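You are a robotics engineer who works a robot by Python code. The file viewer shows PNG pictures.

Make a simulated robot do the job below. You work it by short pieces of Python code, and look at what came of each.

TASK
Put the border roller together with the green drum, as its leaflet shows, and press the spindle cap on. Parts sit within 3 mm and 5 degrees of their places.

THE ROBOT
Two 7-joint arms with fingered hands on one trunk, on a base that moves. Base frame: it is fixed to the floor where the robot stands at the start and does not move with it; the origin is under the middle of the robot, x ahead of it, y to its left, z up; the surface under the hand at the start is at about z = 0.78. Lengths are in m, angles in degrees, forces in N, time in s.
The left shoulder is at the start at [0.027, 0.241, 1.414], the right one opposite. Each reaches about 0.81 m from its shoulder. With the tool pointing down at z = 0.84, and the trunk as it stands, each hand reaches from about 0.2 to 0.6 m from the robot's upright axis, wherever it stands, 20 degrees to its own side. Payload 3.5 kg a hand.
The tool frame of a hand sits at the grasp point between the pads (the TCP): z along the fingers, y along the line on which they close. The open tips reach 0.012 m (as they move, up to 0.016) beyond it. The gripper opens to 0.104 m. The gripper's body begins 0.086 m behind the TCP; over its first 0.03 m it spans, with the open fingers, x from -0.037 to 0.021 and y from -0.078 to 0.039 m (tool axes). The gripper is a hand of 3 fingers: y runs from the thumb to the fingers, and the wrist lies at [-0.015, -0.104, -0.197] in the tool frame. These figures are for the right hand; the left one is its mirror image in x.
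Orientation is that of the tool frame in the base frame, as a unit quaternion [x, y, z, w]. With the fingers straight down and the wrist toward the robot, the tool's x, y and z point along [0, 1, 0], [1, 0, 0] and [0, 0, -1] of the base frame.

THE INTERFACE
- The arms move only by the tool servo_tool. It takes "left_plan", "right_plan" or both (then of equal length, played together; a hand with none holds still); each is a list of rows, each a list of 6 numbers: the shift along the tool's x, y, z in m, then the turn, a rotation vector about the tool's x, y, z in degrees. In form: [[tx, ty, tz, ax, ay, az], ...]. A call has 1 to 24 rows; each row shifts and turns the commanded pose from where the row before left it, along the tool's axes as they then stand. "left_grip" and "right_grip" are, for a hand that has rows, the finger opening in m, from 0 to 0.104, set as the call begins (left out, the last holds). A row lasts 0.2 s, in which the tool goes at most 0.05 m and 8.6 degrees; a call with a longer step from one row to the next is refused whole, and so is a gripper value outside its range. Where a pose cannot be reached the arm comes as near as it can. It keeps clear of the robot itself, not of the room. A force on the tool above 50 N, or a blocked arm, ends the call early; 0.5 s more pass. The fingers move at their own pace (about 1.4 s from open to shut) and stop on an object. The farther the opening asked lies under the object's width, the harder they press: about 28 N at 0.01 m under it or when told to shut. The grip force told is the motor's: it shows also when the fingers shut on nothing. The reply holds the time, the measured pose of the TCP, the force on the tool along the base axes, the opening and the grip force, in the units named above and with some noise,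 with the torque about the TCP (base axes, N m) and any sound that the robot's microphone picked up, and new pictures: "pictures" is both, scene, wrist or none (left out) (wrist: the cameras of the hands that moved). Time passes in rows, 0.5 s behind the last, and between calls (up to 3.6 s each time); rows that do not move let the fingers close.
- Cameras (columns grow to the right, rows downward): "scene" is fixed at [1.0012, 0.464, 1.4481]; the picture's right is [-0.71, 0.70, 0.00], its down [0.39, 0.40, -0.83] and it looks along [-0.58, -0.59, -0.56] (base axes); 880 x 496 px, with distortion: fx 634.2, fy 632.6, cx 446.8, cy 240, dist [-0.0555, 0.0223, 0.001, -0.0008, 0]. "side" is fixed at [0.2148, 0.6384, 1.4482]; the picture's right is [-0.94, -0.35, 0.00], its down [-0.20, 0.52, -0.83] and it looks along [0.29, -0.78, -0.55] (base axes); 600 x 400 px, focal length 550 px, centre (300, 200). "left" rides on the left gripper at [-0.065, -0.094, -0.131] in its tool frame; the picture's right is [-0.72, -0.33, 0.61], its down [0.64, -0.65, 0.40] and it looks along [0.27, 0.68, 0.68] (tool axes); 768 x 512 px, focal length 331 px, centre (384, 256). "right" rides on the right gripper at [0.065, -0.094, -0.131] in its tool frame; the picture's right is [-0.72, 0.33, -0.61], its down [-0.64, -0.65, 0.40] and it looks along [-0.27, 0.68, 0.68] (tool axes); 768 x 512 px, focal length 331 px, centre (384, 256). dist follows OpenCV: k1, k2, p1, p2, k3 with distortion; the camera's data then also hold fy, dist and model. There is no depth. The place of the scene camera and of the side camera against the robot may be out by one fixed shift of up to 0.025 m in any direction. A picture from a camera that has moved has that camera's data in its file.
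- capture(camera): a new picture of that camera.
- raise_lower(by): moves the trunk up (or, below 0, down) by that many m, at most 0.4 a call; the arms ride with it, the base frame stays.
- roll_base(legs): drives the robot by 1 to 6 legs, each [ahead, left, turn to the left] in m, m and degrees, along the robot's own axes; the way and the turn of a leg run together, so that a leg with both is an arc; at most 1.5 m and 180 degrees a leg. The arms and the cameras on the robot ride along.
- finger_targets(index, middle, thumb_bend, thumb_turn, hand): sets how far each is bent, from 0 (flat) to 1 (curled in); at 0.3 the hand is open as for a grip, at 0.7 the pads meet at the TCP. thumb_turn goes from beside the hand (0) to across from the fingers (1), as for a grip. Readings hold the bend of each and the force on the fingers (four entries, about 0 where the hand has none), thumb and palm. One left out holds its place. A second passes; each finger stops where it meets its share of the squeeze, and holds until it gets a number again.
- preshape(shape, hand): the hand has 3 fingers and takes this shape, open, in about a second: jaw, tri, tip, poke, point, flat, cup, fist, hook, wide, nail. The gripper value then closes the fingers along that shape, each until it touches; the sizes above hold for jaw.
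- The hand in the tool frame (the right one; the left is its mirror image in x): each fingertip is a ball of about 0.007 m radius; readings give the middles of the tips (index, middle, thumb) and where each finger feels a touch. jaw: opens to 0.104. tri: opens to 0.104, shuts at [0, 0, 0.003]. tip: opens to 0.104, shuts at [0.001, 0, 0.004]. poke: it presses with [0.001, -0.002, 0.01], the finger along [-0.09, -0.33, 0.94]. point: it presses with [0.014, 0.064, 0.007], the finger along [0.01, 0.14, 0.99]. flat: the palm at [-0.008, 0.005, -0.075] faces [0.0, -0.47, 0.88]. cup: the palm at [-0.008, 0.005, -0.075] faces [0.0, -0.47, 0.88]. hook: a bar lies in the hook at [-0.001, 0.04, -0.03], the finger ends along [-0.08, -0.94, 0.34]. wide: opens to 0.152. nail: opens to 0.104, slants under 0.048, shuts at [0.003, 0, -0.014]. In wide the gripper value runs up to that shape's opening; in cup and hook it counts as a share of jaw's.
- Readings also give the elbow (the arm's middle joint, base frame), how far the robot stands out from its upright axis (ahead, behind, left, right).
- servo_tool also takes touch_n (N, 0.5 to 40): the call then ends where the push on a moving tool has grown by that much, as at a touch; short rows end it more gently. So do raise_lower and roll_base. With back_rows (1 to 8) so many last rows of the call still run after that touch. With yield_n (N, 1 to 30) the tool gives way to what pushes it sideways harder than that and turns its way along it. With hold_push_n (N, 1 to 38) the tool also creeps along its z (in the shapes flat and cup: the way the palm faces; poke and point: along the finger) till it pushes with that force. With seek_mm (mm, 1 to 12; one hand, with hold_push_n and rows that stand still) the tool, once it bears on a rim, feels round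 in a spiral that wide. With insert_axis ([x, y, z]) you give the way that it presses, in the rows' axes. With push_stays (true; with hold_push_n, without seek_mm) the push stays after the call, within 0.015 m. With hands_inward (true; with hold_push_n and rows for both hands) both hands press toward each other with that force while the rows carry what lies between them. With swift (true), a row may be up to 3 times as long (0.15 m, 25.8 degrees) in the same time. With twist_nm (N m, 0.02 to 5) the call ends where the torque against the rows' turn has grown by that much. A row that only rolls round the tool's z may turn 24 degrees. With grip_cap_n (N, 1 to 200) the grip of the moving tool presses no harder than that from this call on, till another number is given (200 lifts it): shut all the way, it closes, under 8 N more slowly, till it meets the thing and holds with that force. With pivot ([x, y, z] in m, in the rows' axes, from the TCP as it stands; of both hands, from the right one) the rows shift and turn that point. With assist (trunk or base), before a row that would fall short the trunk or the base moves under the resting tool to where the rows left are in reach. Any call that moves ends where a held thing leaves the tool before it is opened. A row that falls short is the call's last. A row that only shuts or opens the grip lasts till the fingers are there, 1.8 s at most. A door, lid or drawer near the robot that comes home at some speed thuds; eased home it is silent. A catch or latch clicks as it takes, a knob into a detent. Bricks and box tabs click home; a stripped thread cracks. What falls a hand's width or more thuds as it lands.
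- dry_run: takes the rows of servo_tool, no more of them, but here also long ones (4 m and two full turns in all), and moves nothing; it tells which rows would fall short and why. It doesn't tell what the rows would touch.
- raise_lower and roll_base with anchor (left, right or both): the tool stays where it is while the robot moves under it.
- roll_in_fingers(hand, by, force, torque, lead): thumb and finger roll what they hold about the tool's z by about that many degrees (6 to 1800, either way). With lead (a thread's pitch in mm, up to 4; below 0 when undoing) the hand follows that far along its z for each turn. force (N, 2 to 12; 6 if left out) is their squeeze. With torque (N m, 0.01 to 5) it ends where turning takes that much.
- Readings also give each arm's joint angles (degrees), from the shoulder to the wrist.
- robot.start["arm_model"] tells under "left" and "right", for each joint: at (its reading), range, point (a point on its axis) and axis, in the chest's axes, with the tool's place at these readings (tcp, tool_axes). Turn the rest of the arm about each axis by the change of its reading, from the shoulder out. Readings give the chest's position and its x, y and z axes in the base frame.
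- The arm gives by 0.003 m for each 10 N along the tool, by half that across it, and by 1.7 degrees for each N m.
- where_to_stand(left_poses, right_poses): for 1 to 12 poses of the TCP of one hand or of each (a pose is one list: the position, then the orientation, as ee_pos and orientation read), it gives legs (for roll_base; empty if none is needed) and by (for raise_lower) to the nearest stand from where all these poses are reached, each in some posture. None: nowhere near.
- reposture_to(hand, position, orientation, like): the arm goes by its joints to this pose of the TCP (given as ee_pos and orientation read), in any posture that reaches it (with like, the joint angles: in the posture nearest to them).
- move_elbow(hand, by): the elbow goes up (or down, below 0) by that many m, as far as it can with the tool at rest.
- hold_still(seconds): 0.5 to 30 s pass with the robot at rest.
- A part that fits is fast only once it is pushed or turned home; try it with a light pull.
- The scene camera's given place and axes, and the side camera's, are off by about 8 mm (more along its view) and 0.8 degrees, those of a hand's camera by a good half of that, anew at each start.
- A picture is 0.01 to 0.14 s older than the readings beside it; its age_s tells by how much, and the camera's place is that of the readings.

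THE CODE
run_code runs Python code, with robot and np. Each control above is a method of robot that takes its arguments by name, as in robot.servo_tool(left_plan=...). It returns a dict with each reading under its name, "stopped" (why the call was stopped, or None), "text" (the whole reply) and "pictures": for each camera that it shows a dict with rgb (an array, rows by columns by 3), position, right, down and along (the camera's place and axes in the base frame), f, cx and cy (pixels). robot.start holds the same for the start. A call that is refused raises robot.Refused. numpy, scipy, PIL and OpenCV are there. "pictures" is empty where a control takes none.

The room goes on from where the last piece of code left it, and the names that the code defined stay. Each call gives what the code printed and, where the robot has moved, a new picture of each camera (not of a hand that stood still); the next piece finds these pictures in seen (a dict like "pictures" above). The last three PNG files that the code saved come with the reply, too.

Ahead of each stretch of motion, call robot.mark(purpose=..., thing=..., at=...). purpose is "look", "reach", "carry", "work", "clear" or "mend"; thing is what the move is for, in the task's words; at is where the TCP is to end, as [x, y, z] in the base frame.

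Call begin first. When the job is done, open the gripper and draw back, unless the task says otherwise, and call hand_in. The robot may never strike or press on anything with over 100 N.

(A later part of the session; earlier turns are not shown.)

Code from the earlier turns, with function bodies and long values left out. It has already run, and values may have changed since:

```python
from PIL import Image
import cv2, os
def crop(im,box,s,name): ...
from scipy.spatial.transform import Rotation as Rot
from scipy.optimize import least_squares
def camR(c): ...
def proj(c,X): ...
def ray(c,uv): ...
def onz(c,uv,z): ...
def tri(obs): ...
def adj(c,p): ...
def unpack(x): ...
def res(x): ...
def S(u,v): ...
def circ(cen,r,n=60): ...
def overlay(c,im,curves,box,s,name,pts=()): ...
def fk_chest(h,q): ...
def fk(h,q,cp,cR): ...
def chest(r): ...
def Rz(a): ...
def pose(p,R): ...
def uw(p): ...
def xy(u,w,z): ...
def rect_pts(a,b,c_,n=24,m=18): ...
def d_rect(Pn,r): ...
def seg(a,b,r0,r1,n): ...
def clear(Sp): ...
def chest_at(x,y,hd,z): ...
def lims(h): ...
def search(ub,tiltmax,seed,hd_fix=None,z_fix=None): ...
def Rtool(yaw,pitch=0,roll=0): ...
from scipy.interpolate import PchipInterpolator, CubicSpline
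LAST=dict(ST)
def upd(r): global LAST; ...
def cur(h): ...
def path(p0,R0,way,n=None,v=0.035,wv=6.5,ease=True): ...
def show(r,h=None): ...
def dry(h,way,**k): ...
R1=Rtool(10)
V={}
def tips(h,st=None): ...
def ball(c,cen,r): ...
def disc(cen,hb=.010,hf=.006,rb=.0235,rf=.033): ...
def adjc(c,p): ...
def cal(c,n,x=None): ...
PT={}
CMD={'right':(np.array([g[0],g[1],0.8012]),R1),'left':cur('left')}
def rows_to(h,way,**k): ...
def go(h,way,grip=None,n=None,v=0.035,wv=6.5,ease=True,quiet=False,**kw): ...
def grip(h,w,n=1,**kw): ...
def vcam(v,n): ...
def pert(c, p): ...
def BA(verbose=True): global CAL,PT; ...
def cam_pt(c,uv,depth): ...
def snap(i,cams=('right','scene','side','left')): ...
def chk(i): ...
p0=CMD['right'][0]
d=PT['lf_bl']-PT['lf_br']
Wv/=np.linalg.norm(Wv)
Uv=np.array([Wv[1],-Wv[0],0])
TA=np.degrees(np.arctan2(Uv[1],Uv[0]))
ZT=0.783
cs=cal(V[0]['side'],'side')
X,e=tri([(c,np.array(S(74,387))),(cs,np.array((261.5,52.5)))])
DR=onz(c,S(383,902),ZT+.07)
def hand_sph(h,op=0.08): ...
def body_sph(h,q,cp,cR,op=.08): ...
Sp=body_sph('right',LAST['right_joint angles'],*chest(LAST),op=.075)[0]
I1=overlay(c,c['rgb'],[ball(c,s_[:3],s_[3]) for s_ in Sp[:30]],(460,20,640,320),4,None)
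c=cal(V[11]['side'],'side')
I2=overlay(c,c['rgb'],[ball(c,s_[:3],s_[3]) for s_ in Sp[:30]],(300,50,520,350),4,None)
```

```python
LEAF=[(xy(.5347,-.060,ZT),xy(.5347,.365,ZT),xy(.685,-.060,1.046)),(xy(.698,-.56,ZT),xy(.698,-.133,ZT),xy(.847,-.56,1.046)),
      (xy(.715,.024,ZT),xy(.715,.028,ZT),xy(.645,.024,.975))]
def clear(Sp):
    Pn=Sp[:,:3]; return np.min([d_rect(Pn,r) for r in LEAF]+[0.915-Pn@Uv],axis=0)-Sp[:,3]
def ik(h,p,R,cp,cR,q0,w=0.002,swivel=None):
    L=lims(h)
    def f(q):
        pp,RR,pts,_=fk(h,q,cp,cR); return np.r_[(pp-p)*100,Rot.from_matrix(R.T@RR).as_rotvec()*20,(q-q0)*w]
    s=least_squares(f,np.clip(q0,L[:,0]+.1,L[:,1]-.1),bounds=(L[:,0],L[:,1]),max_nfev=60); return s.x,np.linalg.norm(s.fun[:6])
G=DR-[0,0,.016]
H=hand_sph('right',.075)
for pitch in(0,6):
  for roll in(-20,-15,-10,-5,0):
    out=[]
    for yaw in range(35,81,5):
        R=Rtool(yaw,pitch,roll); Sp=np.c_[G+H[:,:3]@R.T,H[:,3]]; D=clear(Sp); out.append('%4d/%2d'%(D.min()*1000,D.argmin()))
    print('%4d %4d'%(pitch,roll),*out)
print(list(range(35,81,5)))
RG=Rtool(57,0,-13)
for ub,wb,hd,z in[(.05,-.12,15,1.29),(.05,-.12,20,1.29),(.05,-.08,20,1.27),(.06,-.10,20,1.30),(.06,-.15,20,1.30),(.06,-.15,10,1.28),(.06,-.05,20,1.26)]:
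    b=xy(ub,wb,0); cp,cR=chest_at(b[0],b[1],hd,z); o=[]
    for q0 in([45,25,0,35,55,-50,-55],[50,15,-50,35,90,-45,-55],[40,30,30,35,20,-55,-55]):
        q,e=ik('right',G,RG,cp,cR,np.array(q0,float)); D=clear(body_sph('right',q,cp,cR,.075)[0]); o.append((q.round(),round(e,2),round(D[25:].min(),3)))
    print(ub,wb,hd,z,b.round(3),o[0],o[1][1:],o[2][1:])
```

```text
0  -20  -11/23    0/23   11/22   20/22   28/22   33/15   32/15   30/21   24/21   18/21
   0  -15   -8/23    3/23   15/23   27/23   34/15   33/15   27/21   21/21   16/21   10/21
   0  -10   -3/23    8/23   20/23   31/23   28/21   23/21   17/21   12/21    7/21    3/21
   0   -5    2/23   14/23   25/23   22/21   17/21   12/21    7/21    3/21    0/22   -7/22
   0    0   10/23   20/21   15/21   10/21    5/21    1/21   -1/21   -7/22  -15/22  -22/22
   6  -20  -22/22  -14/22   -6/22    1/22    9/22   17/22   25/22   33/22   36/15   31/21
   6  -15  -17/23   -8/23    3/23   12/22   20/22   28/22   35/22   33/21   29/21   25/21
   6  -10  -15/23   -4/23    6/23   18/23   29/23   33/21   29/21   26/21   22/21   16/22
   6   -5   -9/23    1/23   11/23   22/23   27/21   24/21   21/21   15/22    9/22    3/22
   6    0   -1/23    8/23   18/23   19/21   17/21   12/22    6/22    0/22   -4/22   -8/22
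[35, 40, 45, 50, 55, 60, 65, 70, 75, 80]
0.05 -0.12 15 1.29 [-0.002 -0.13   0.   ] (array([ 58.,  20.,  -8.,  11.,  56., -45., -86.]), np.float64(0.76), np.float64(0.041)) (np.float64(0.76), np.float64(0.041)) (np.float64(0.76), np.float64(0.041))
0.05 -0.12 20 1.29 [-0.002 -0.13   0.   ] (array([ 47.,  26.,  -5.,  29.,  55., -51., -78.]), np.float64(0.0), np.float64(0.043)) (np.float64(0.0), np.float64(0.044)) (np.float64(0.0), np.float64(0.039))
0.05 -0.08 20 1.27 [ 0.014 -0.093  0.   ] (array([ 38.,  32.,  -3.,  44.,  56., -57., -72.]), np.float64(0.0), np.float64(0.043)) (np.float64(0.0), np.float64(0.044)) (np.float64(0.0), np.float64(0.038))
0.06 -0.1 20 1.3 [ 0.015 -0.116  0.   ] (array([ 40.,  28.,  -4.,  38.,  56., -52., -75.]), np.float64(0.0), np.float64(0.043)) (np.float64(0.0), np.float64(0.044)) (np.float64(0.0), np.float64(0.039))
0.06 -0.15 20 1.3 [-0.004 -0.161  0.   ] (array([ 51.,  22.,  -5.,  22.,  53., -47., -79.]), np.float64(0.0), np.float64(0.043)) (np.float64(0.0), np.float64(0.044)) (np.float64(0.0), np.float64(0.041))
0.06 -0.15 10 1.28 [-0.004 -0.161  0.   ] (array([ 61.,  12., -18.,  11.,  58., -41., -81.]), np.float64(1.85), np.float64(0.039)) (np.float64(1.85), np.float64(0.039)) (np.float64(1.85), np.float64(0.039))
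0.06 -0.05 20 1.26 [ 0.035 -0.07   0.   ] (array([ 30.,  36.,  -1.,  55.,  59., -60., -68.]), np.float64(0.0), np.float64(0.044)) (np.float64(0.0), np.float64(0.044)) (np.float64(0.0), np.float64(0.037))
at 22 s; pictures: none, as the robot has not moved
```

```python
RG=Rtool(57,0,-14)
def drum_sph(p):
    t=np.linspace(0,2*np.pi,8,endpoint=False); return np.vstack([np.c_[p[0]+.018*np.cos(t),p[1]+.018*np.sin(t),0*t+p[2]+dz,0*t+.012] for dz in(.008,-.02,-.046)])
def allsph(p,R,op=.075): 
    H=hand_sph('right',op); return np.vstack([np.c_[p+H[:,:3]@R.T,H[:,3]],drum_sph(p)])
P0=xy(.50,-.12,1.0); P1=G+[0,0,.05]; N=12
def f(x):
    Q=np.vstack([P0,x.reshape(-1,3),P1]); r=[np.diff(Q,axis=0).ravel()*3,np.diff(Q,2,axis=0).ravel()*12]
    for q in Q[1:-1]: r.append(np.maximum(0,.04-clear(allsph(q,RG)))*12)
    return np.concatenate(r)
init=PchipInterpolator([0,1,2,3],[P0,xy(.64,-.16,1.02),xy(.75,-.09,.98),P1])(np.linspace(0,3,N+2))[1:-1]
s=least_squares(f,init.ravel(),max_nfev=40); Q=np.vstack([P0,s.x.reshape(-1,3),P1,G])
b=xy(.05,0,0); cp,cR=chest_at(b[0],b[1],20,1.27); print(b)
q=np.array([10,40,0,100,40,-80,-40.]);q2=np.array([20,10,-40,100,70,-80,-40.])
for p in Q:
    q,e=ik('right',p,RG,cp,cR,q); D=clear(allsph(p,RG)); Da=clear(body_sph('right',q,cp,cR,.075)[0])[25:]
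    q2,e2=ik('right',p,RG,cp,cR,q2); Db=clear(body_sph('right',q2,cp,cR,.075)[0])[25:]
    print(uw(p).round(3),D.min().round(3),D.argmin(),'|',q.round(),round(e,2),Da.min().round(3),'|',q2.round(),Db.min().round(3))
for yaw in(-23,-10,5):
    q,e=ik('left',PT['cap']+[0,0,.005],Rtool(yaw),cp,cR,np.array([30,10,0,50,0,-40,0.])); print(yaw,q.round(),round(e,2))
```

```text
[ 0.0459 -0.0198  0.    ]
[ 0.5  -0.12  1.  ] 0.102 41 | [-23.  23.  51. 144.  66. -98. -43.] 0.0 0.276 | [ -19.   20.   52.  144.   64. -102.  -45.] 0.276
[ 0.538 -0.13   1.016] 0.086 41 | [-18.  29.  52. 136.  69. -99. -43.] 0.0 0.263 | [ -14.   27.   53.  136.   67. -103.  -45.] 0.263
[ 0.575 -0.14   1.03 ] 0.072 6 | [ -14.   35.   52.  128.   71. -100.  -44.] 0.0 0.254 | [ -10.   33.   52.  128.   69. -104.  -46.] 0.254
[ 0.611 -0.147  1.043] 0.056 6 | [-10.  41.  51. 120.  72. -99. -46.] 0.0 0.25 | [  -6.   39.   51.  120.   69. -103.  -47.] 0.25
[ 0.645 -0.151  1.053] 0.046 6 | [ -6.  46.  48. 112.  72. -98. -48.] 0.0 0.247 | [  -2.   44.   48.  112.   70. -102.  -49.] 0.245
[ 0.676 -0.151  1.06 ] 0.039 0 | [ -2.  51.  43. 104.  73. -96. -50.] 0.0 0.241 | [   2.   48.   44.  104.   70. -100.  -52.] 0.239
[ 0.702 -0.144  1.061] 0.037 0 | [  3.  54.  38.  97.  72. -93. -52.] 0.0 0.219 | [  7.  51.  38.  97.  69. -97. -53.] 0.219
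[ 0.723 -0.13   1.055] 0.037 1 | [  9.  55.  31.  92.  71. -90. -53.] 0.0 0.198 | [ 12.  52.  32.  92.  68. -94. -55.] 0.198
[ 0.738 -0.111  1.041] 0.041 1 | [ 14.  54.  24.  88.  70. -88. -54.] 0.0 0.183 | [ 17.  51.  26.  88.  66. -91. -56.] 0.183
[ 0.749 -0.091  1.021] 0.039 48 | [ 18.  52.  19.  84.  67. -85. -55.] 0.0 0.165 | [ 20.  49.  21.  84.  63. -88. -57.] 0.163
[ 0.759 -0.071  0.995] 0.038 47 | [ 21.  49.  14.  80.  64. -81. -57.] 0.0 0.134 | [ 23.  46.  17.  80.  61. -84. -59.] 0.132
[ 0.767 -0.056  0.963] 0.038 12 | [ 23.  47.  11.  75.  62. -77. -60.] 0.0 0.103 | [ 24.  44.  14.  75.  59. -80. -61.] 0.101
[ 0.774 -0.044  0.927] 0.035 20 | [ 25.  43.   8.  69.  61. -72. -64.] 0.0 0.072 | [ 26.  41.  12.  69.  57. -75. -65.] 0.071
[ 0.777 -0.037  0.887] 0.036 21 | [ 26.  41.   7.  62.  60. -68. -69.] 0.0 0.047 | [ 27.  38.  11.  62.  56. -70. -70.] 0.046
[ 0.777 -0.037  0.837] 0.034 15 | [ 28.  37.   6.  52.  60. -62. -77.] 0.0 0.038 | [ 28.  36.  10.  52.  57. -63. -78.] 0.038
-23 [ 43. -16. -12.  36.  15. -46. -32.] 0.0
-10 [ 38. -17. -14.  42.   2. -46. -11.] 0.0
5 [ 36. -20. -13.  44. -15. -46.  12.] 0.0
at 22 s; pictures: none, as the robot has not moved
```

```python
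bx=np.array([0.046,-0.02,0]); HD=20
tgt=xy(.742,-.105,1.165); S0=Rz(-HD)@(tgt-bx); RS=Rz(-HD)@RG; print(S0)
CMD['right']=cur('right'); p0=CMD['right'][0]
way=[(p0+[0,0,0.05],R1),(p0+[0.002,-0.005,0.115],R1),([0.39,-0.2,1.06],Rtool(20,0,-5)),(S0,RS)]
d=dry('right',way,v=0.042); print(len(rows_to('right',way,v=0.042)))
if 'every row' in d['text']:
    robot.mark(purpose='reach',thing='green drum',at=[float(x) for x in G])
    r=go('right',way,v=0.042)
```

```text
[ 0.4307 -0.5515  1.165 ]
every row is in reach
right fingertips at the last pose, as now bent (base frame): [[0.466, -0.52, 1.161], [0.476, -0.533, 1.165], [0.399, -0.578, 1.163]]
18
t 25.8 stopped None chest [0.0073, 0.0006, 1.4138] base [0.0015, -0.0025, -0.3]
right {'ee_pos': [0.4347, -0.5504, 1.1673], 'orientation': [0.44, 0.889, -0.055, 0.111], 'ft_force': [-0.9, 0.7, -0.1], 'torque': [0.02, -0.02, 0.03], 'width': 0.0734, 'gripper_force': 0.3, 'finger forces': [0.0, 0.1, 0.1, 0.0, 0.0, 0.0], 'fingertips': [[0.0065, 0.0442, 0.0037], [-0.0109, 0.0439, 0.0037], [-0.0008, -0.0451, 0.0028]], 'joint angles': [2.4, 74.7, 6.6, 86.1, 91.8, -61.3, -51.2], 'elbow': [0.0567, -0.5316, 1.3381]}
  > right joints allow a turn about the tool's z of: [260.0, -130.0]
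at 26 s; pictures: scene, right, side
```

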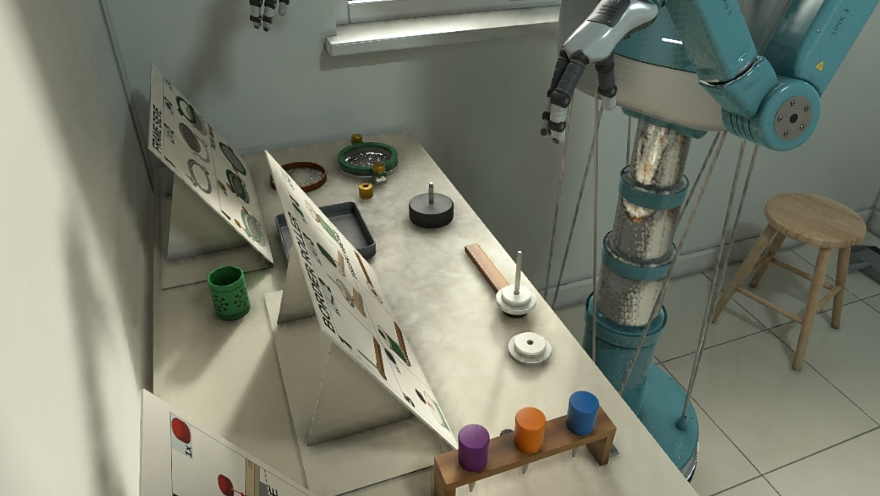

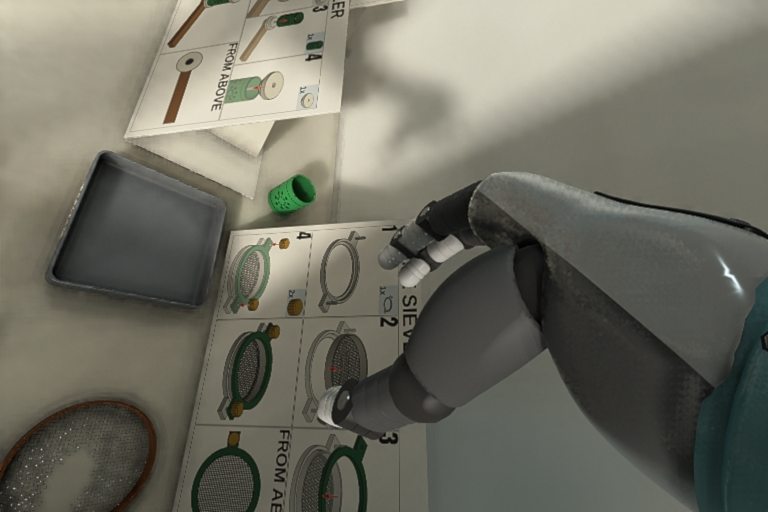

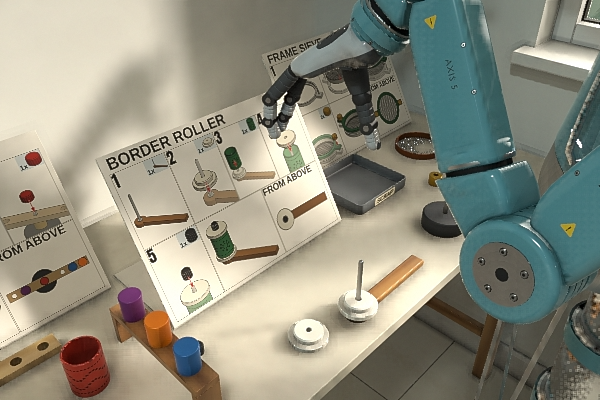

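```python
snap(12,('right','scene','side'))
def leafcurves():
    return [np.array([a,b_,b_+c_-a,c_,a]) for a,b_,c_ in LEAF[:2]]
def dense(cv,n=20): return np.vstack([np.linspace(cv[i],cv[i+1],n) for i in range(len(cv)-1)])
c=cal(V[12]['right'],'right')
overlay(c,c['rgb'],[dense(x) for x in leafcurves()]+[circ(DR,.028),circ(DR-[0,0,.07],.028)],(110,60,420,290),5,'a.png')
r=upd(robot.roll_base(legs=[[0.043,-0.025,20]])); show(r)
CMD['right']=cur('right');CMD['left']=cur('left'); print(uw(cur('right')[0]))
```

```text
t 27.1 stopped None chest [0.0564, -0.0149, 1.4146] base [0.051, -0.021, 19.5]
left {'ee_pos': [0.4, 0.192, 1.1632], 'orientation': [0.578, 0.816, -0.001, 0.001], 'ft_force': [-1.3, -0.2, 0.3], 'torque': [0.01, 0.04, 0.01], 'width': 0.1038, 'gripper_force': 0.0, 'finger forces': [0.1, 0.0, 0.1, 0.0, 0.0, 0.0], 'fingertips': [[-0.0053, 0.0582, 0.0037], [0.0102, 0.0581, 0.0035], [0.0003, -0.0598, 0.0025]], 'joint angles': [23.6, -2.0, -31.4, 126.8, -10.2, -115.0, 26.0], 'elbow': [0.1332, 0.2404, 1.1435]}
right {'ee_pos': [0.6403, -0.39, 1.1661], 'orientation': [0.284, 0.951, -0.037, 0.116], 'ft_force': [-0.1, 0.2, -0.1], 'torque': [0.0, 0.05, -0.01], 'width': 0.0734, 'gripper_force': 0.0, 'finger forces': [0.0, 0.0, 0.0, 0.0, 0.0, 0.0], 'fingertips': [[0.0065, 0.0442, 0.0037], [-0.0109, 0.0439, 0.0037], [-0.0008, -0.0451, 0.0028]], 'joint angles': [2.4, 74.8, 6.5, 86.2, 91.7, -61.3, -50.9], 'elbow': [0.2789, -0.5023, 1.3359]}
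[ 0.7425 -0.1038  1.1661]
at 27 s; pictures: scene, right, left, side, a.png
```

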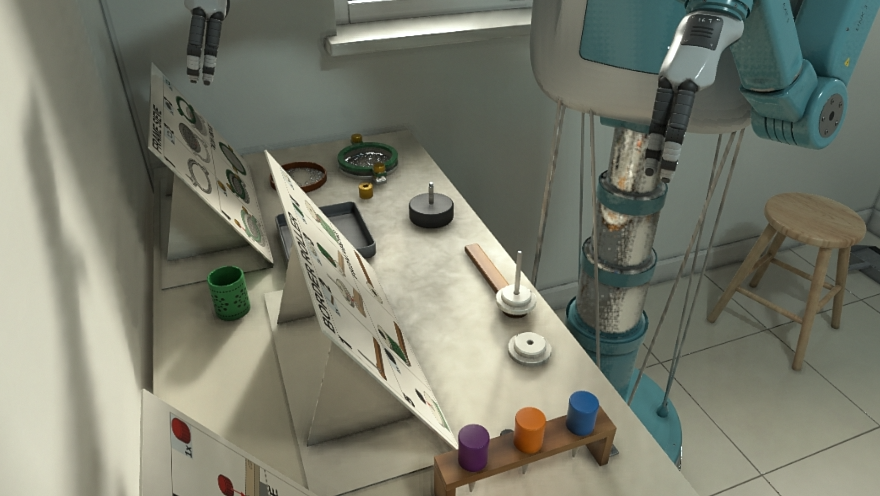

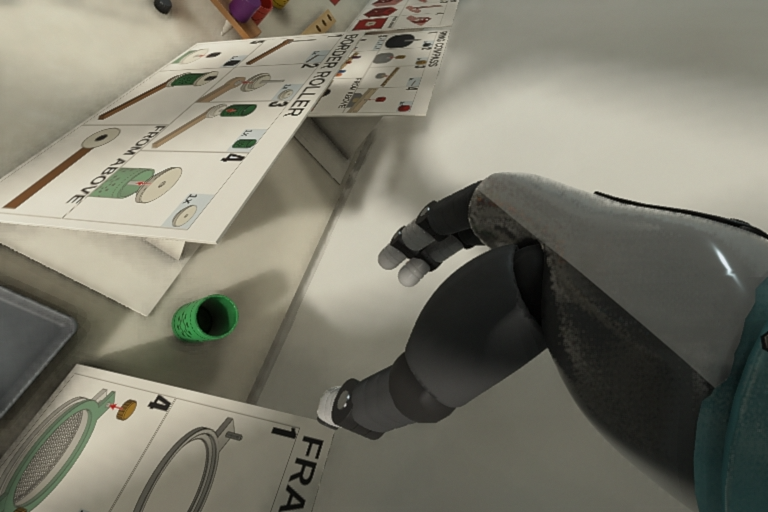

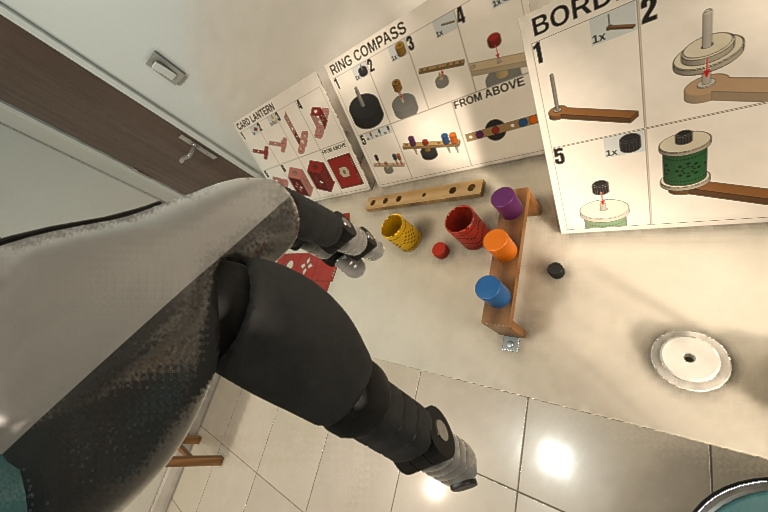

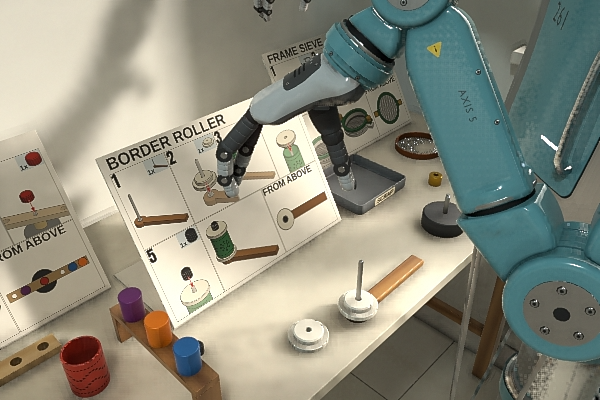

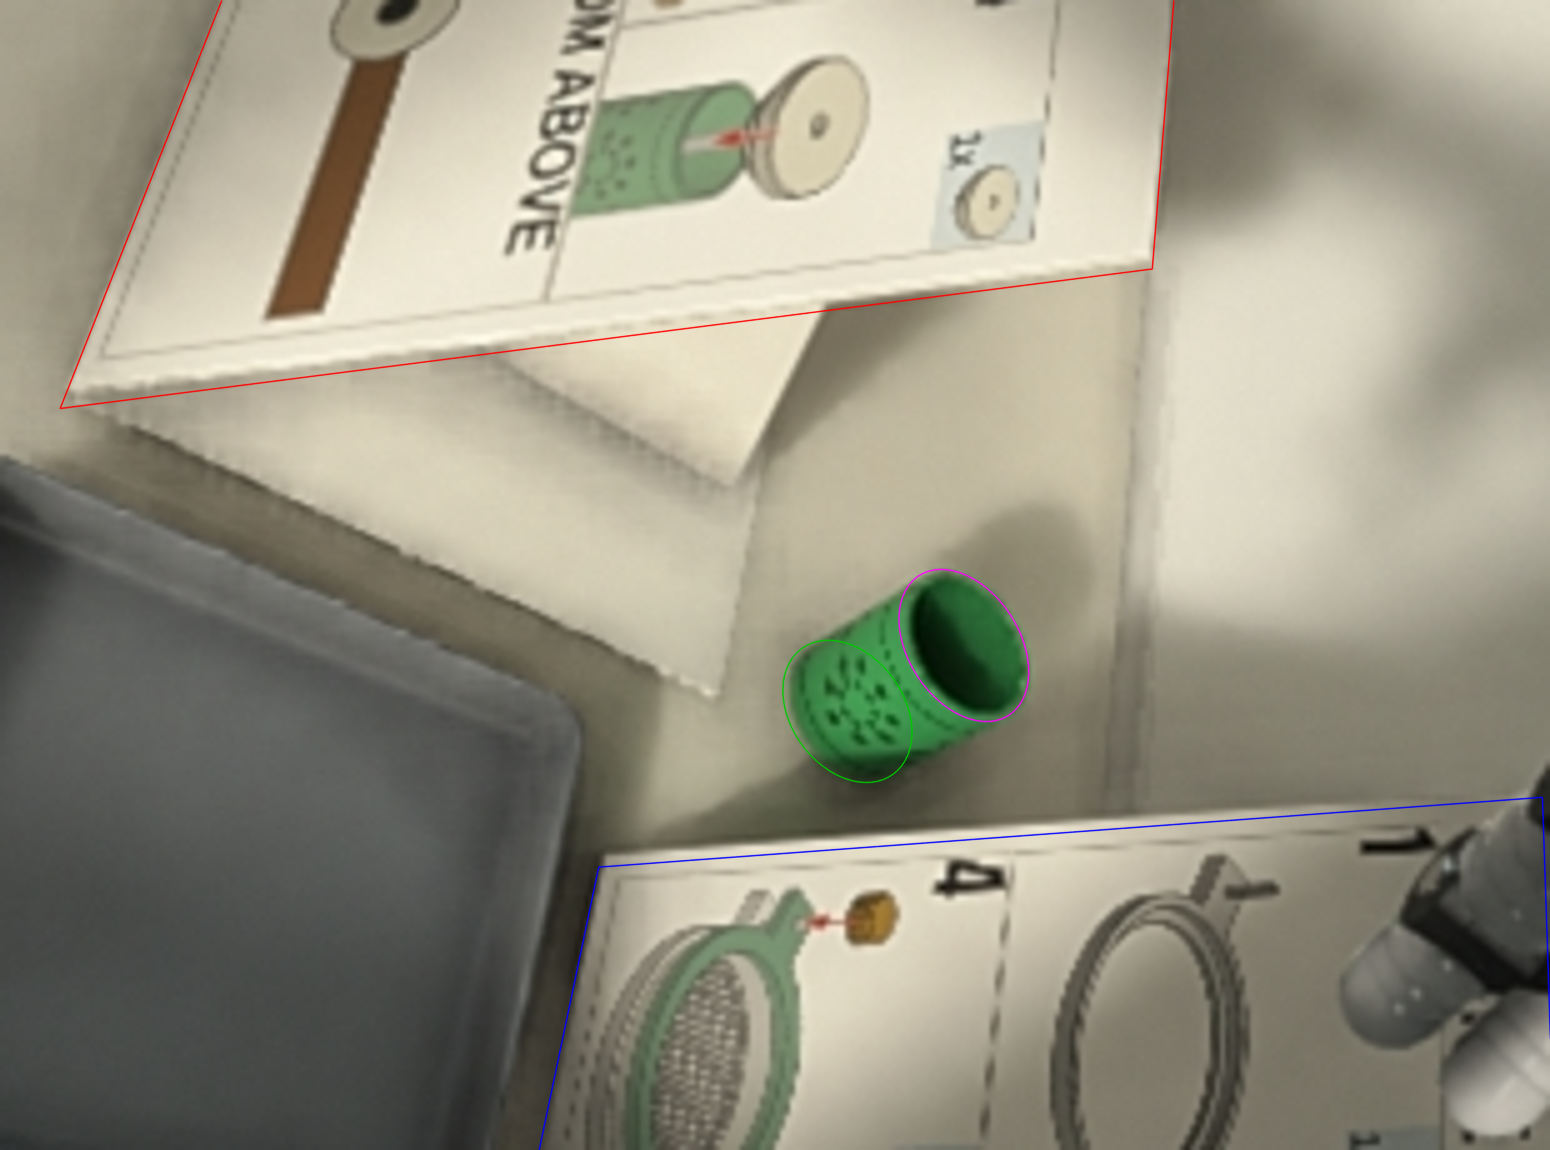

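```python
snap(13)
c=cal(V[13]['right'],'right')
overlay(c,c['rgb'],[dense(x) for x in leafcurves()]+[circ(DR,.028),circ(DR-[0,0,.07],.028)],(50,200,370,450),5,'a.png')
p,R=cur('right'); print([clear(allsph(p-[0,0,dz],R)[:25]).min().round(3) for dz in(0,.05,.1,.13,.15)])
c=cal(V[13]['left'],'left')
overlay(c,c['rgb'],disc(PT['discA'],rb=.0245),(470,170,768,410),5,'b.png',pts=[PT[k] for k in('cap','purple','orange','blue','lf_bl','cap5')]);
```

```text
[np.float64(0.122), np.float64(0.08), np.float64(0.053), np.float64(0.044), np.float64(0.038)]
at 27 s; pictures: a.png, b.png
```

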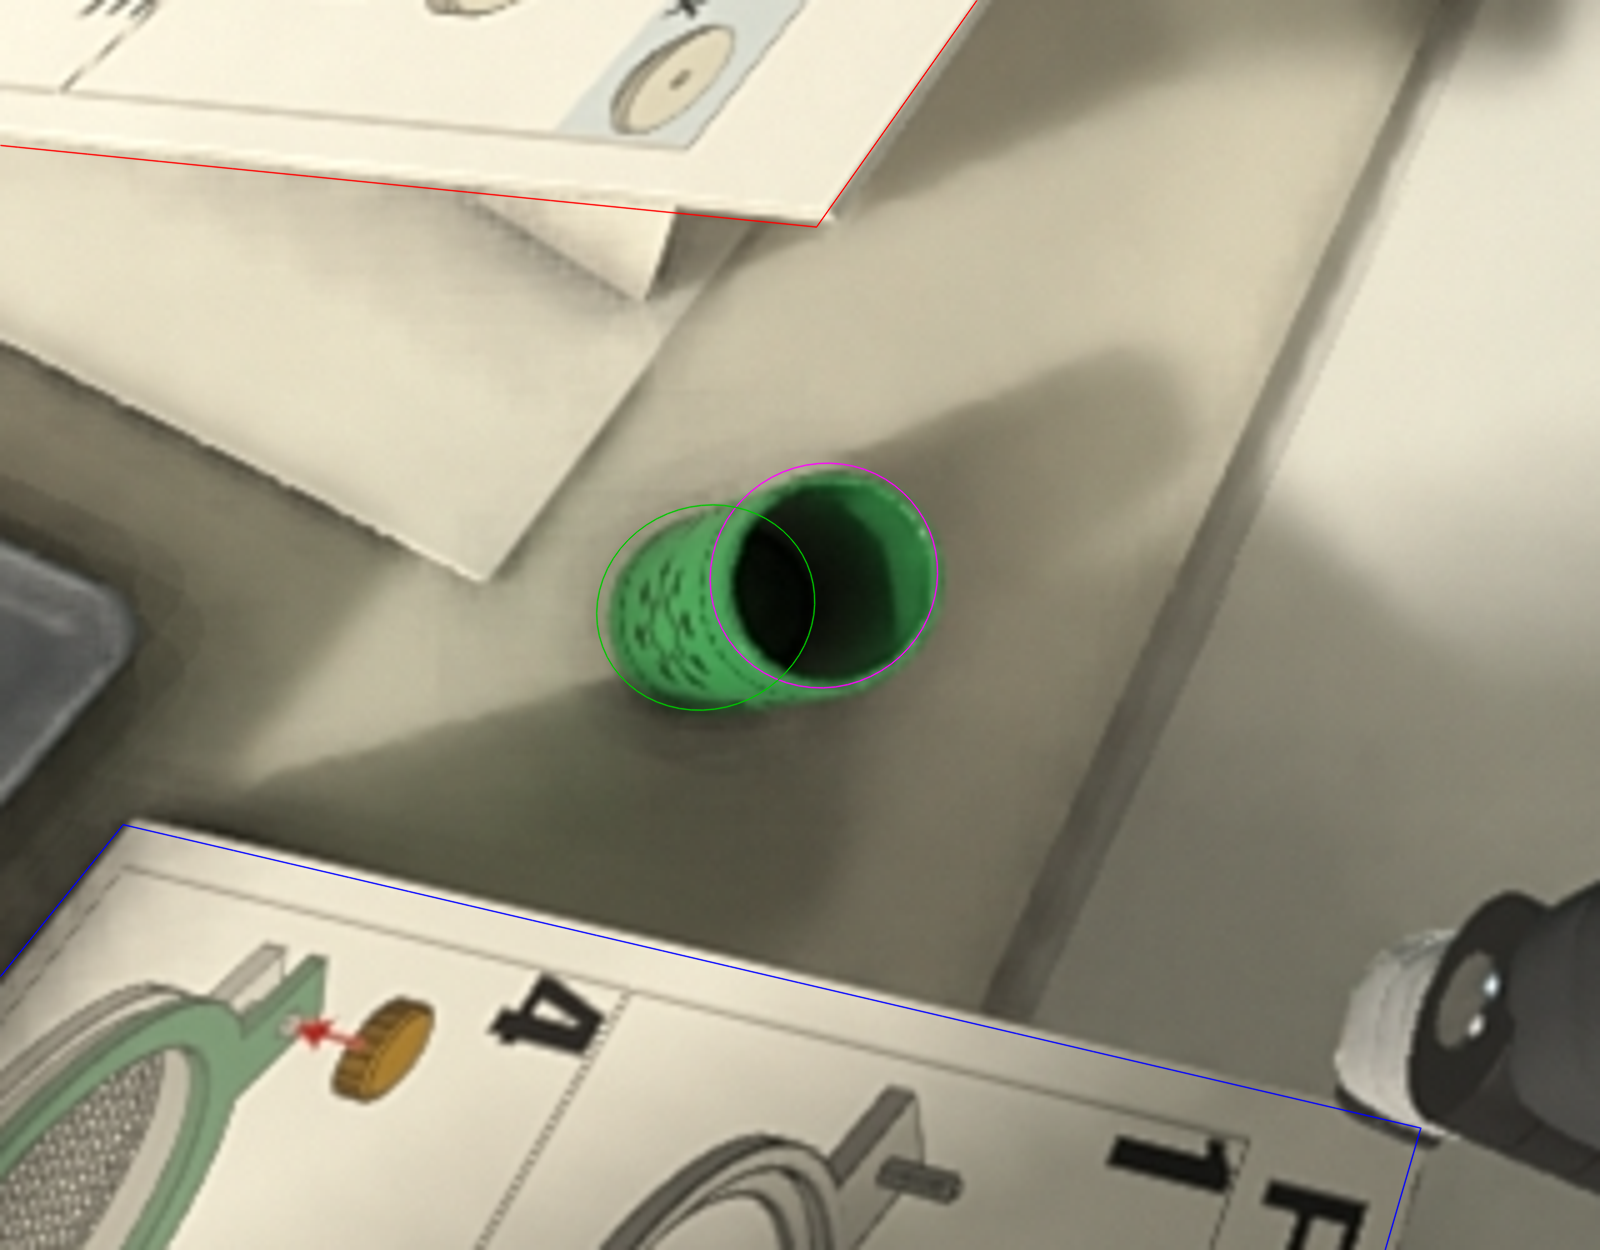

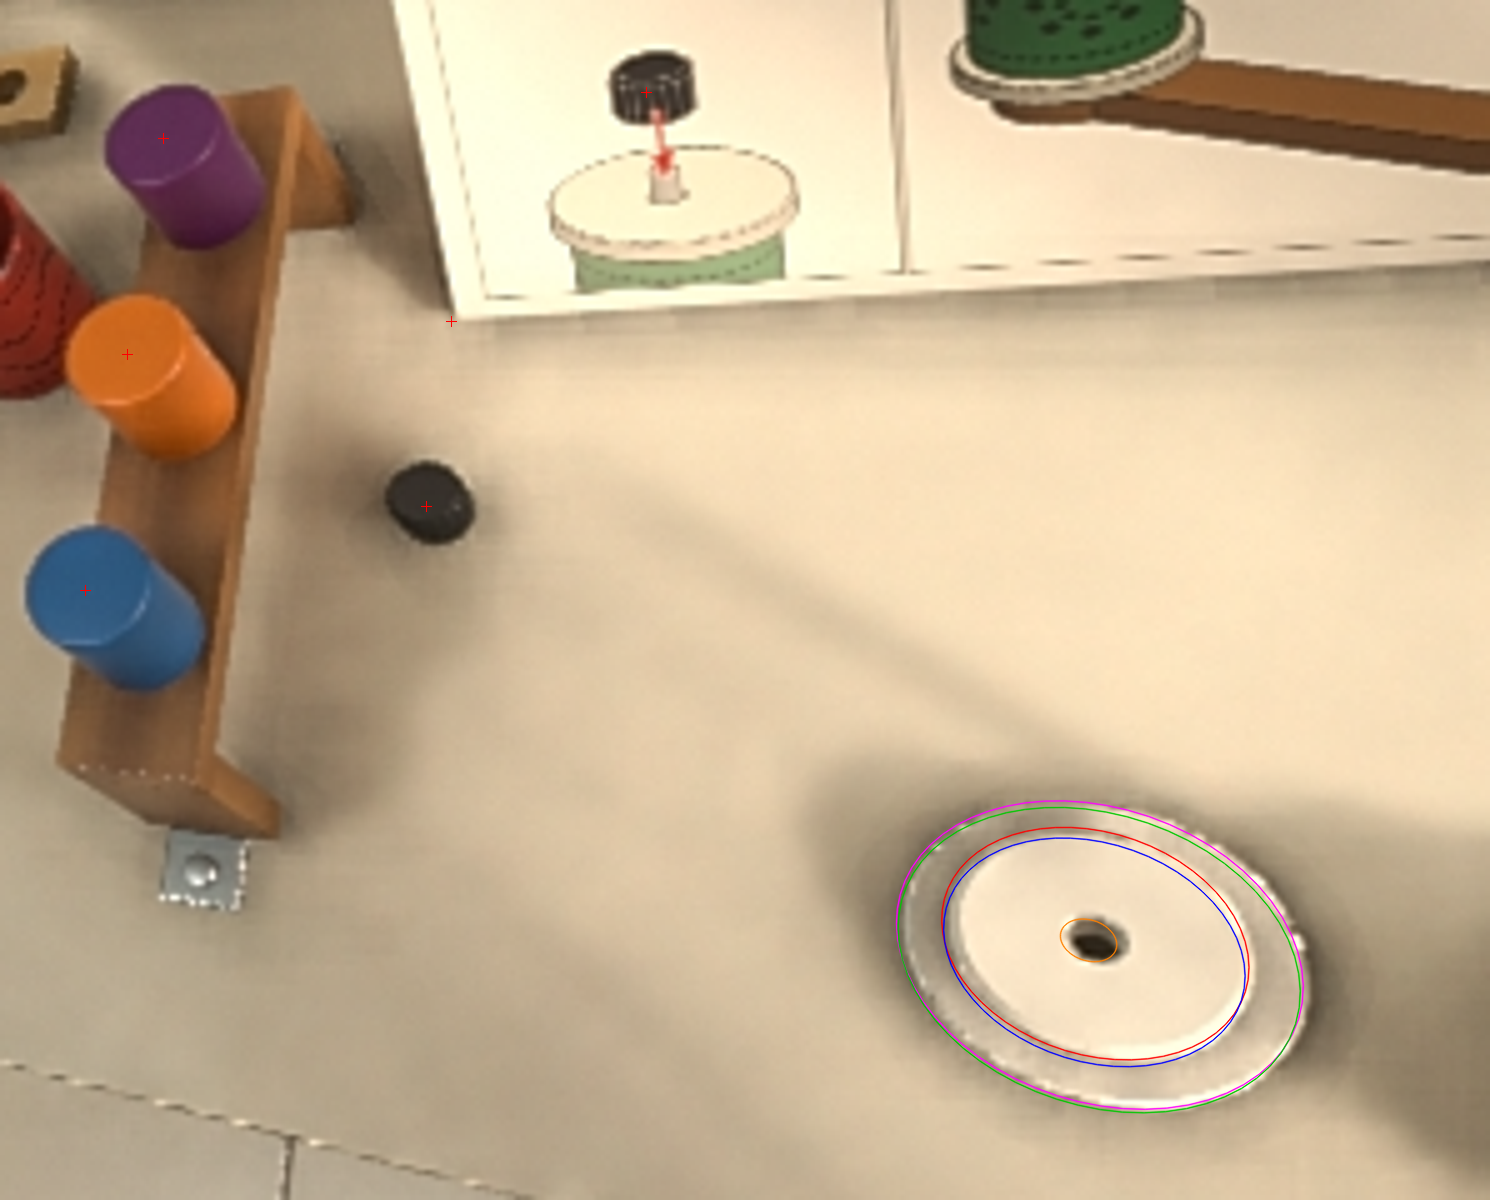

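```python
DR=DR+0.002*Uv; G=DR-[0,0,.016]
r=upd(robot.raise_lower(by=-0.13)); show(r)
CMD['right']=cur('right');CMD['left']=cur('left'); print(uw(cur('right')[0]))
way=[(xy(.760,-.070,.995),RG),(xy(.775,-.045,.93),RG),(G+[0,0,.05],RG)]
d=dry('right',way+[(G,RG)])
if 'every row' in d['text'] and not r['stopped'] and abs(cur('right')[0][2]-1.036)<.01:
    r=go('right',way,v=0.028,grip=0.078)
    print(clear(body_sph('right',LAST['right_joint angles'],*chest(LAST),op=.078)[0]).round(3))
```

```text
t 29.3 stopped None chest [0.0714, -0.0093, 1.2853] base [0.0506, -0.0209, 19.5]
left {'ee_pos': [0.399, 0.1916, 1.034], 'orientation': [0.578, 0.816, 0.001, 0.0], 'ft_force': [-0.3, 1.2, -0.2], 'torque': [0.05, -0.01, 0.03], 'width': 0.1038, 'gripper_force': 0.0, 'finger forces': [0.1, 0.1, 0.1, 0.1, 0.0, 0.0], 'fingertips': [[-0.0053, 0.0582, 0.0037], [0.0102, 0.0581, 0.0035], [0.0003, -0.0598, 0.0025]], 'joint angles': [20.6, -8.7, -29.0, 130.6, -19.0, -114.9, 17.0], 'elbow': [0.1347, 0.2046, 1.0077]}
right {'ee_pos': [0.6396, -0.3912, 1.0367], 'orientation': [0.284, 0.951, -0.039, 0.116], 'ft_force': [0.6, -1.1, -0.3], 'torque': [0.0, 0.01, -0.02], 'width': 0.0734, 'gripper_force': 0.0, 'finger forces': [0.0, 0.1, 0.0, 0.0, 0.1, 0.0], 'fingertips': [[0.0065, 0.0442, 0.0037], [-0.0109, 0.0439, 0.0037], [-0.0008, -0.0451, 0.0028]], 'joint angles': [1.6, 66.1, 20.3, 90.0, 83.0, -71.4, -50.8], 'elbow': [0.2838, -0.4854, 1.168]}
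[ 0.7423 -0.1052  1.0367]
every row is in reach
right fingertips at the last pose, as now bent (base frame): [[0.721, -0.302, 0.832], [0.735, -0.311, 0.836], [0.677, -0.38, 0.834]]
t 31.4 stopped None chest [0.0717, -0.0093, 1.2851] base [0.0506, -0.0209, 19.5]
right {'ee_pos': [0.7018, -0.3442, 0.886], 'orientation': [0.281, 0.952, -0.03, 0.118], 'ft_force': [0.2, -0.6, 0.2], 'torque': [-0.01, -0.01, 0.01], 'width': 0.0767, 'gripper_force': 0.0, 'finger forces': [0.0, 0.1, 0.0, 0.1, 0.0, 0.0], 'fingertips': [[0.0062, 0.0462, 0.0038], [-0.011, 0.0457, 0.0041], [0.0001, -0.0467, 0.0031]], 'joint angles': [24.5, 49.2, -5.7, 64.1, 74.0, -57.8, -66.1], 'elbow': [0.3386, -0.4094, 1.1085]}
  > right joints allow a turn about the tool's z of: [180.0, -40.0]
[0.089 0.089 0.089 0.089 0.091 0.083 0.107 0.109 0.11  0.11  0.115 0.1   0.044 0.037 0.035 0.034 0.044 0.057 0.069 0.052 0.039 0.038 0.051 0.045
 0.046 0.051 0.054 0.072 0.098 0.128 0.161 0.194 0.228 0.223 0.258 0.3   0.347 0.397 0.449]
at 31 s; pictures: scene, right, left, side
```

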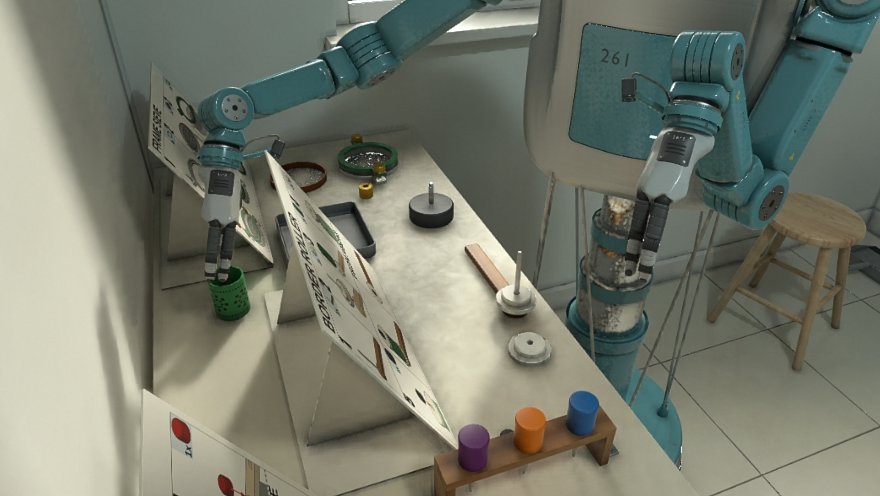

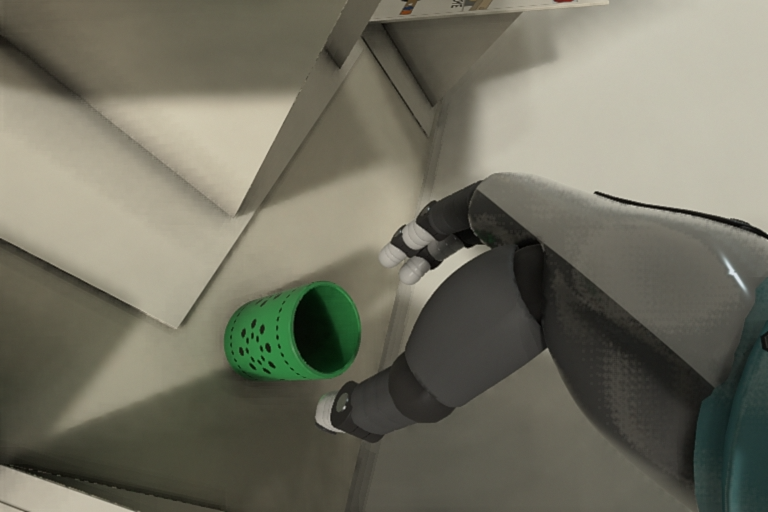

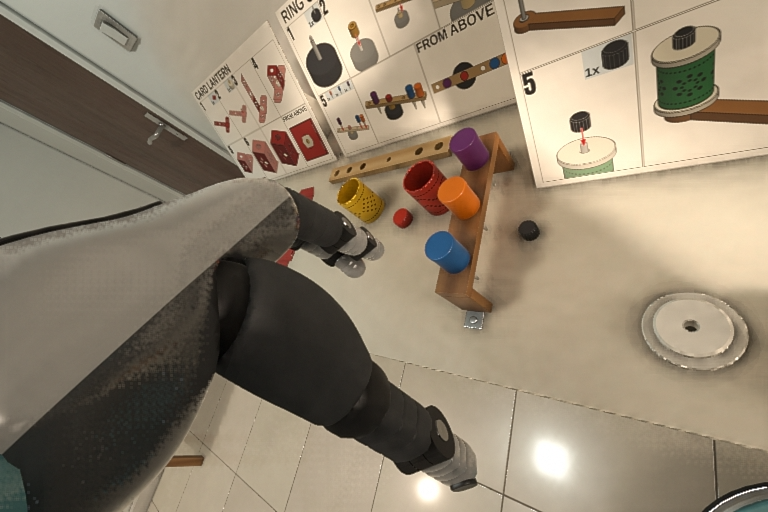

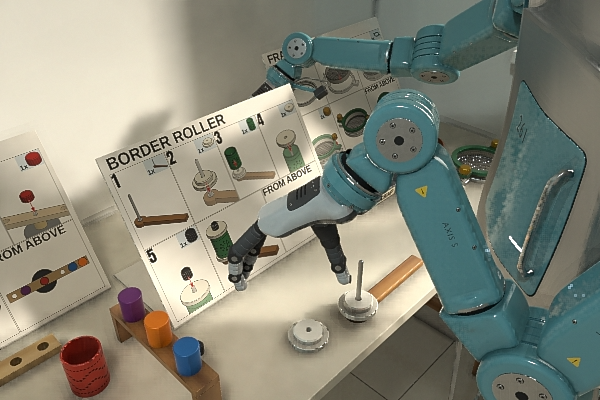

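```python
snap(14)
from skimage import measure
```

```text
Traceback (most recent call last):
  File "code36", line 3, in <module>
    from skimage import measure
ModuleNotFoundError: No module named 'skimage'
at 31 s; pictures: none, as the robot has not moved
```

```python
from scipy.spatial import ConvexHull
def green_outline(im,box,s=4):
    I=cv2.resize(im[box[1]:box[3],box[0]:box[2]].astype(np.float32),None,fx=s,fy=s,interpolation=cv2.INTER_CUBIC)
    g=(I[...,1]-(I[...,0]+I[...,2])/2)/(I.sum(2)/3+10)
    m=(g>0.3).astype(np.uint8); m=cv2.morphologyEx(m,cv2.MORPH_OPEN,np.ones((3,3)))
    cs,_=cv2.findContours(m,cv2.RETR_EXTERNAL,cv2.CHAIN_APPROX_NONE); cn=max(cs,key=cv2.contourArea)[:,0]
    return (cn[::4]+.5)/s+box[:2]
def circ3(cen,ax,r,n=72):
    a=np.cross(ax,[0.3,1,0.1]);a/=np.linalg.norm(a);b=np.cross(ax,a);t=np.linspace(0,2*np.pi,n)[:,None]; return cen+r*(a*np.cos(t)+b*np.sin(t))
def hull_d(c,pts3,uv):
    E=ConvexHull(proj(c,pts3)).equations; return (uv@E[:,:2].T+E[:,2]).max(1)
UP=np.array([0,0,1.])
c=cal(V[14]['right'],'right'); e=green_outline(c['rgb'],(210,260,375,395))
c13=cal(V[13]['right'],'right'); e13=green_outline(c13['rgb'],(160,280,250,355))
def f(x): 
    top=np.array([x[0],x[1],ZT+x[3]]); pts=np.vstack([circ3(top,UP,x[2]),circ3(top-[0,0,x[3]],UP,x[2])]); return hull_d(c,pts,e)
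s=least_squares(f,[DR[0],DR[1],.028,.07],loss='soft_l1',f_scale=.5,x_scale=.01); print(s.x,np.abs(s.fun).mean(),DR)
DR2=np.array([s.x[0],s.x[1],ZT+s.x[3]]); RD,HDm=s.x[2:]
overlay(c,c['rgb'],[circ(DR2,RD),circ(DR2,.025),circ(DR2-[0,0,HDm],RD)],(210,230,440,450),5,'a.png');
```

```text
[ 0.7017 -0.3446  0.0275  0.0679] 0.3860618899409793 [ 0.7005 -0.3429  0.853 ]
at 31 s; pictures: a.png
```

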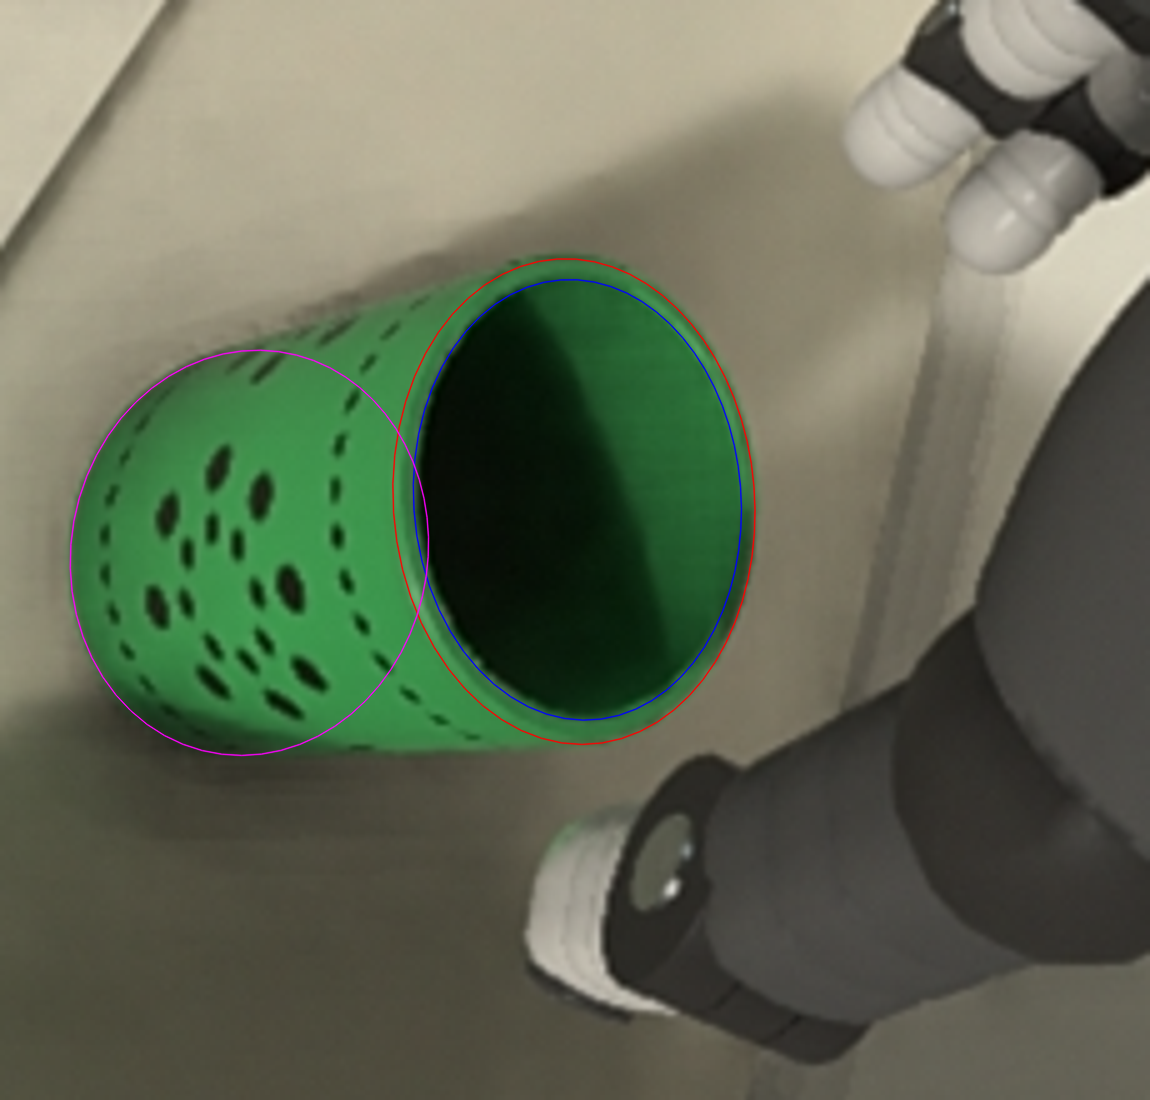

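```python
cont=DR2-[0,0,.017]; G=cont-RG@np.array([-0.0012,0,0.004])
p,R=cur('right'); off=CMD['right'][0]-p; print(G,off)
r=go('right',[(G+off*.5,RG)],n=4)
r=grip('right',0.035,grip_cap_n=10)
```

```text
[ 0.7    -0.3435  0.8375] [-0.0013  0.0013  0.001 ]
t 32.7 stopped None chest [0.0717, -0.0093, 1.2851] base [0.0506, -0.0209, 19.5]
right {'ee_pos': [0.6995, -0.3411, 0.8391], 'orientation': [0.281, 0.952, -0.03, 0.118], 'ft_force': [-0.2, 0.0, -0.1], 'torque': [0.0, 0.0, 0.04], 'width': 0.0767, 'gripper_force': 0.0, 'finger forces': [0.0, 0.0, 0.0, 0.0, 0.0, 0.0], 'fingertips': [[0.0062, 0.0462, 0.0038], [-0.011, 0.0457, 0.0041], [0.0001, -0.0467, 0.0031]], 'joint angles': [26.2, 44.6, -6.5, 54.6, 74.7, -53.8, -74.6], 'elbow': [0.34, -0.3906, 1.0929]}
  > right joints allow a turn about the tool's z of: [170.0, -30.0]
t 33.9 stopped None chest [0.0718, -0.0093, 1.2851] base [0.0506, -0.0209, 19.5]
right {'ee_pos': [0.6994, -0.3413, 0.8387], 'orientation': [0.281, 0.952, -0.03, 0.118], 'ft_force': [-0.2, 0.2, 0.0], 'torque': [0.0, 0.04, 0.0], 'width': 0.0493, 'gripper_force': 9.7, 'finger forces': [5.9, 2.2, 0.0, 0.1, 7.9, 0.1], 'fingertips': [[0.0064, 0.0315, 0.0038], [-0.011, 0.031, 0.0039], [-0.0003, -0.0336, 0.0031]], 'joint angles': [26.2, 44.5, -6.5, 54.6, 74.7, -53.8, -74.6], 'elbow': [0.34, -0.3906, 1.0929]}
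  > right_touch: [[0.0031, 0.0269, 0.0041], [-0.0087, 0.0263, 0.0035], [-0.0005, -0.0281, 0.0025]]
  > right joints allow a turn about the tool's z of: [170.0, -30.0]
at 34 s; pictures: scene, right, side
```

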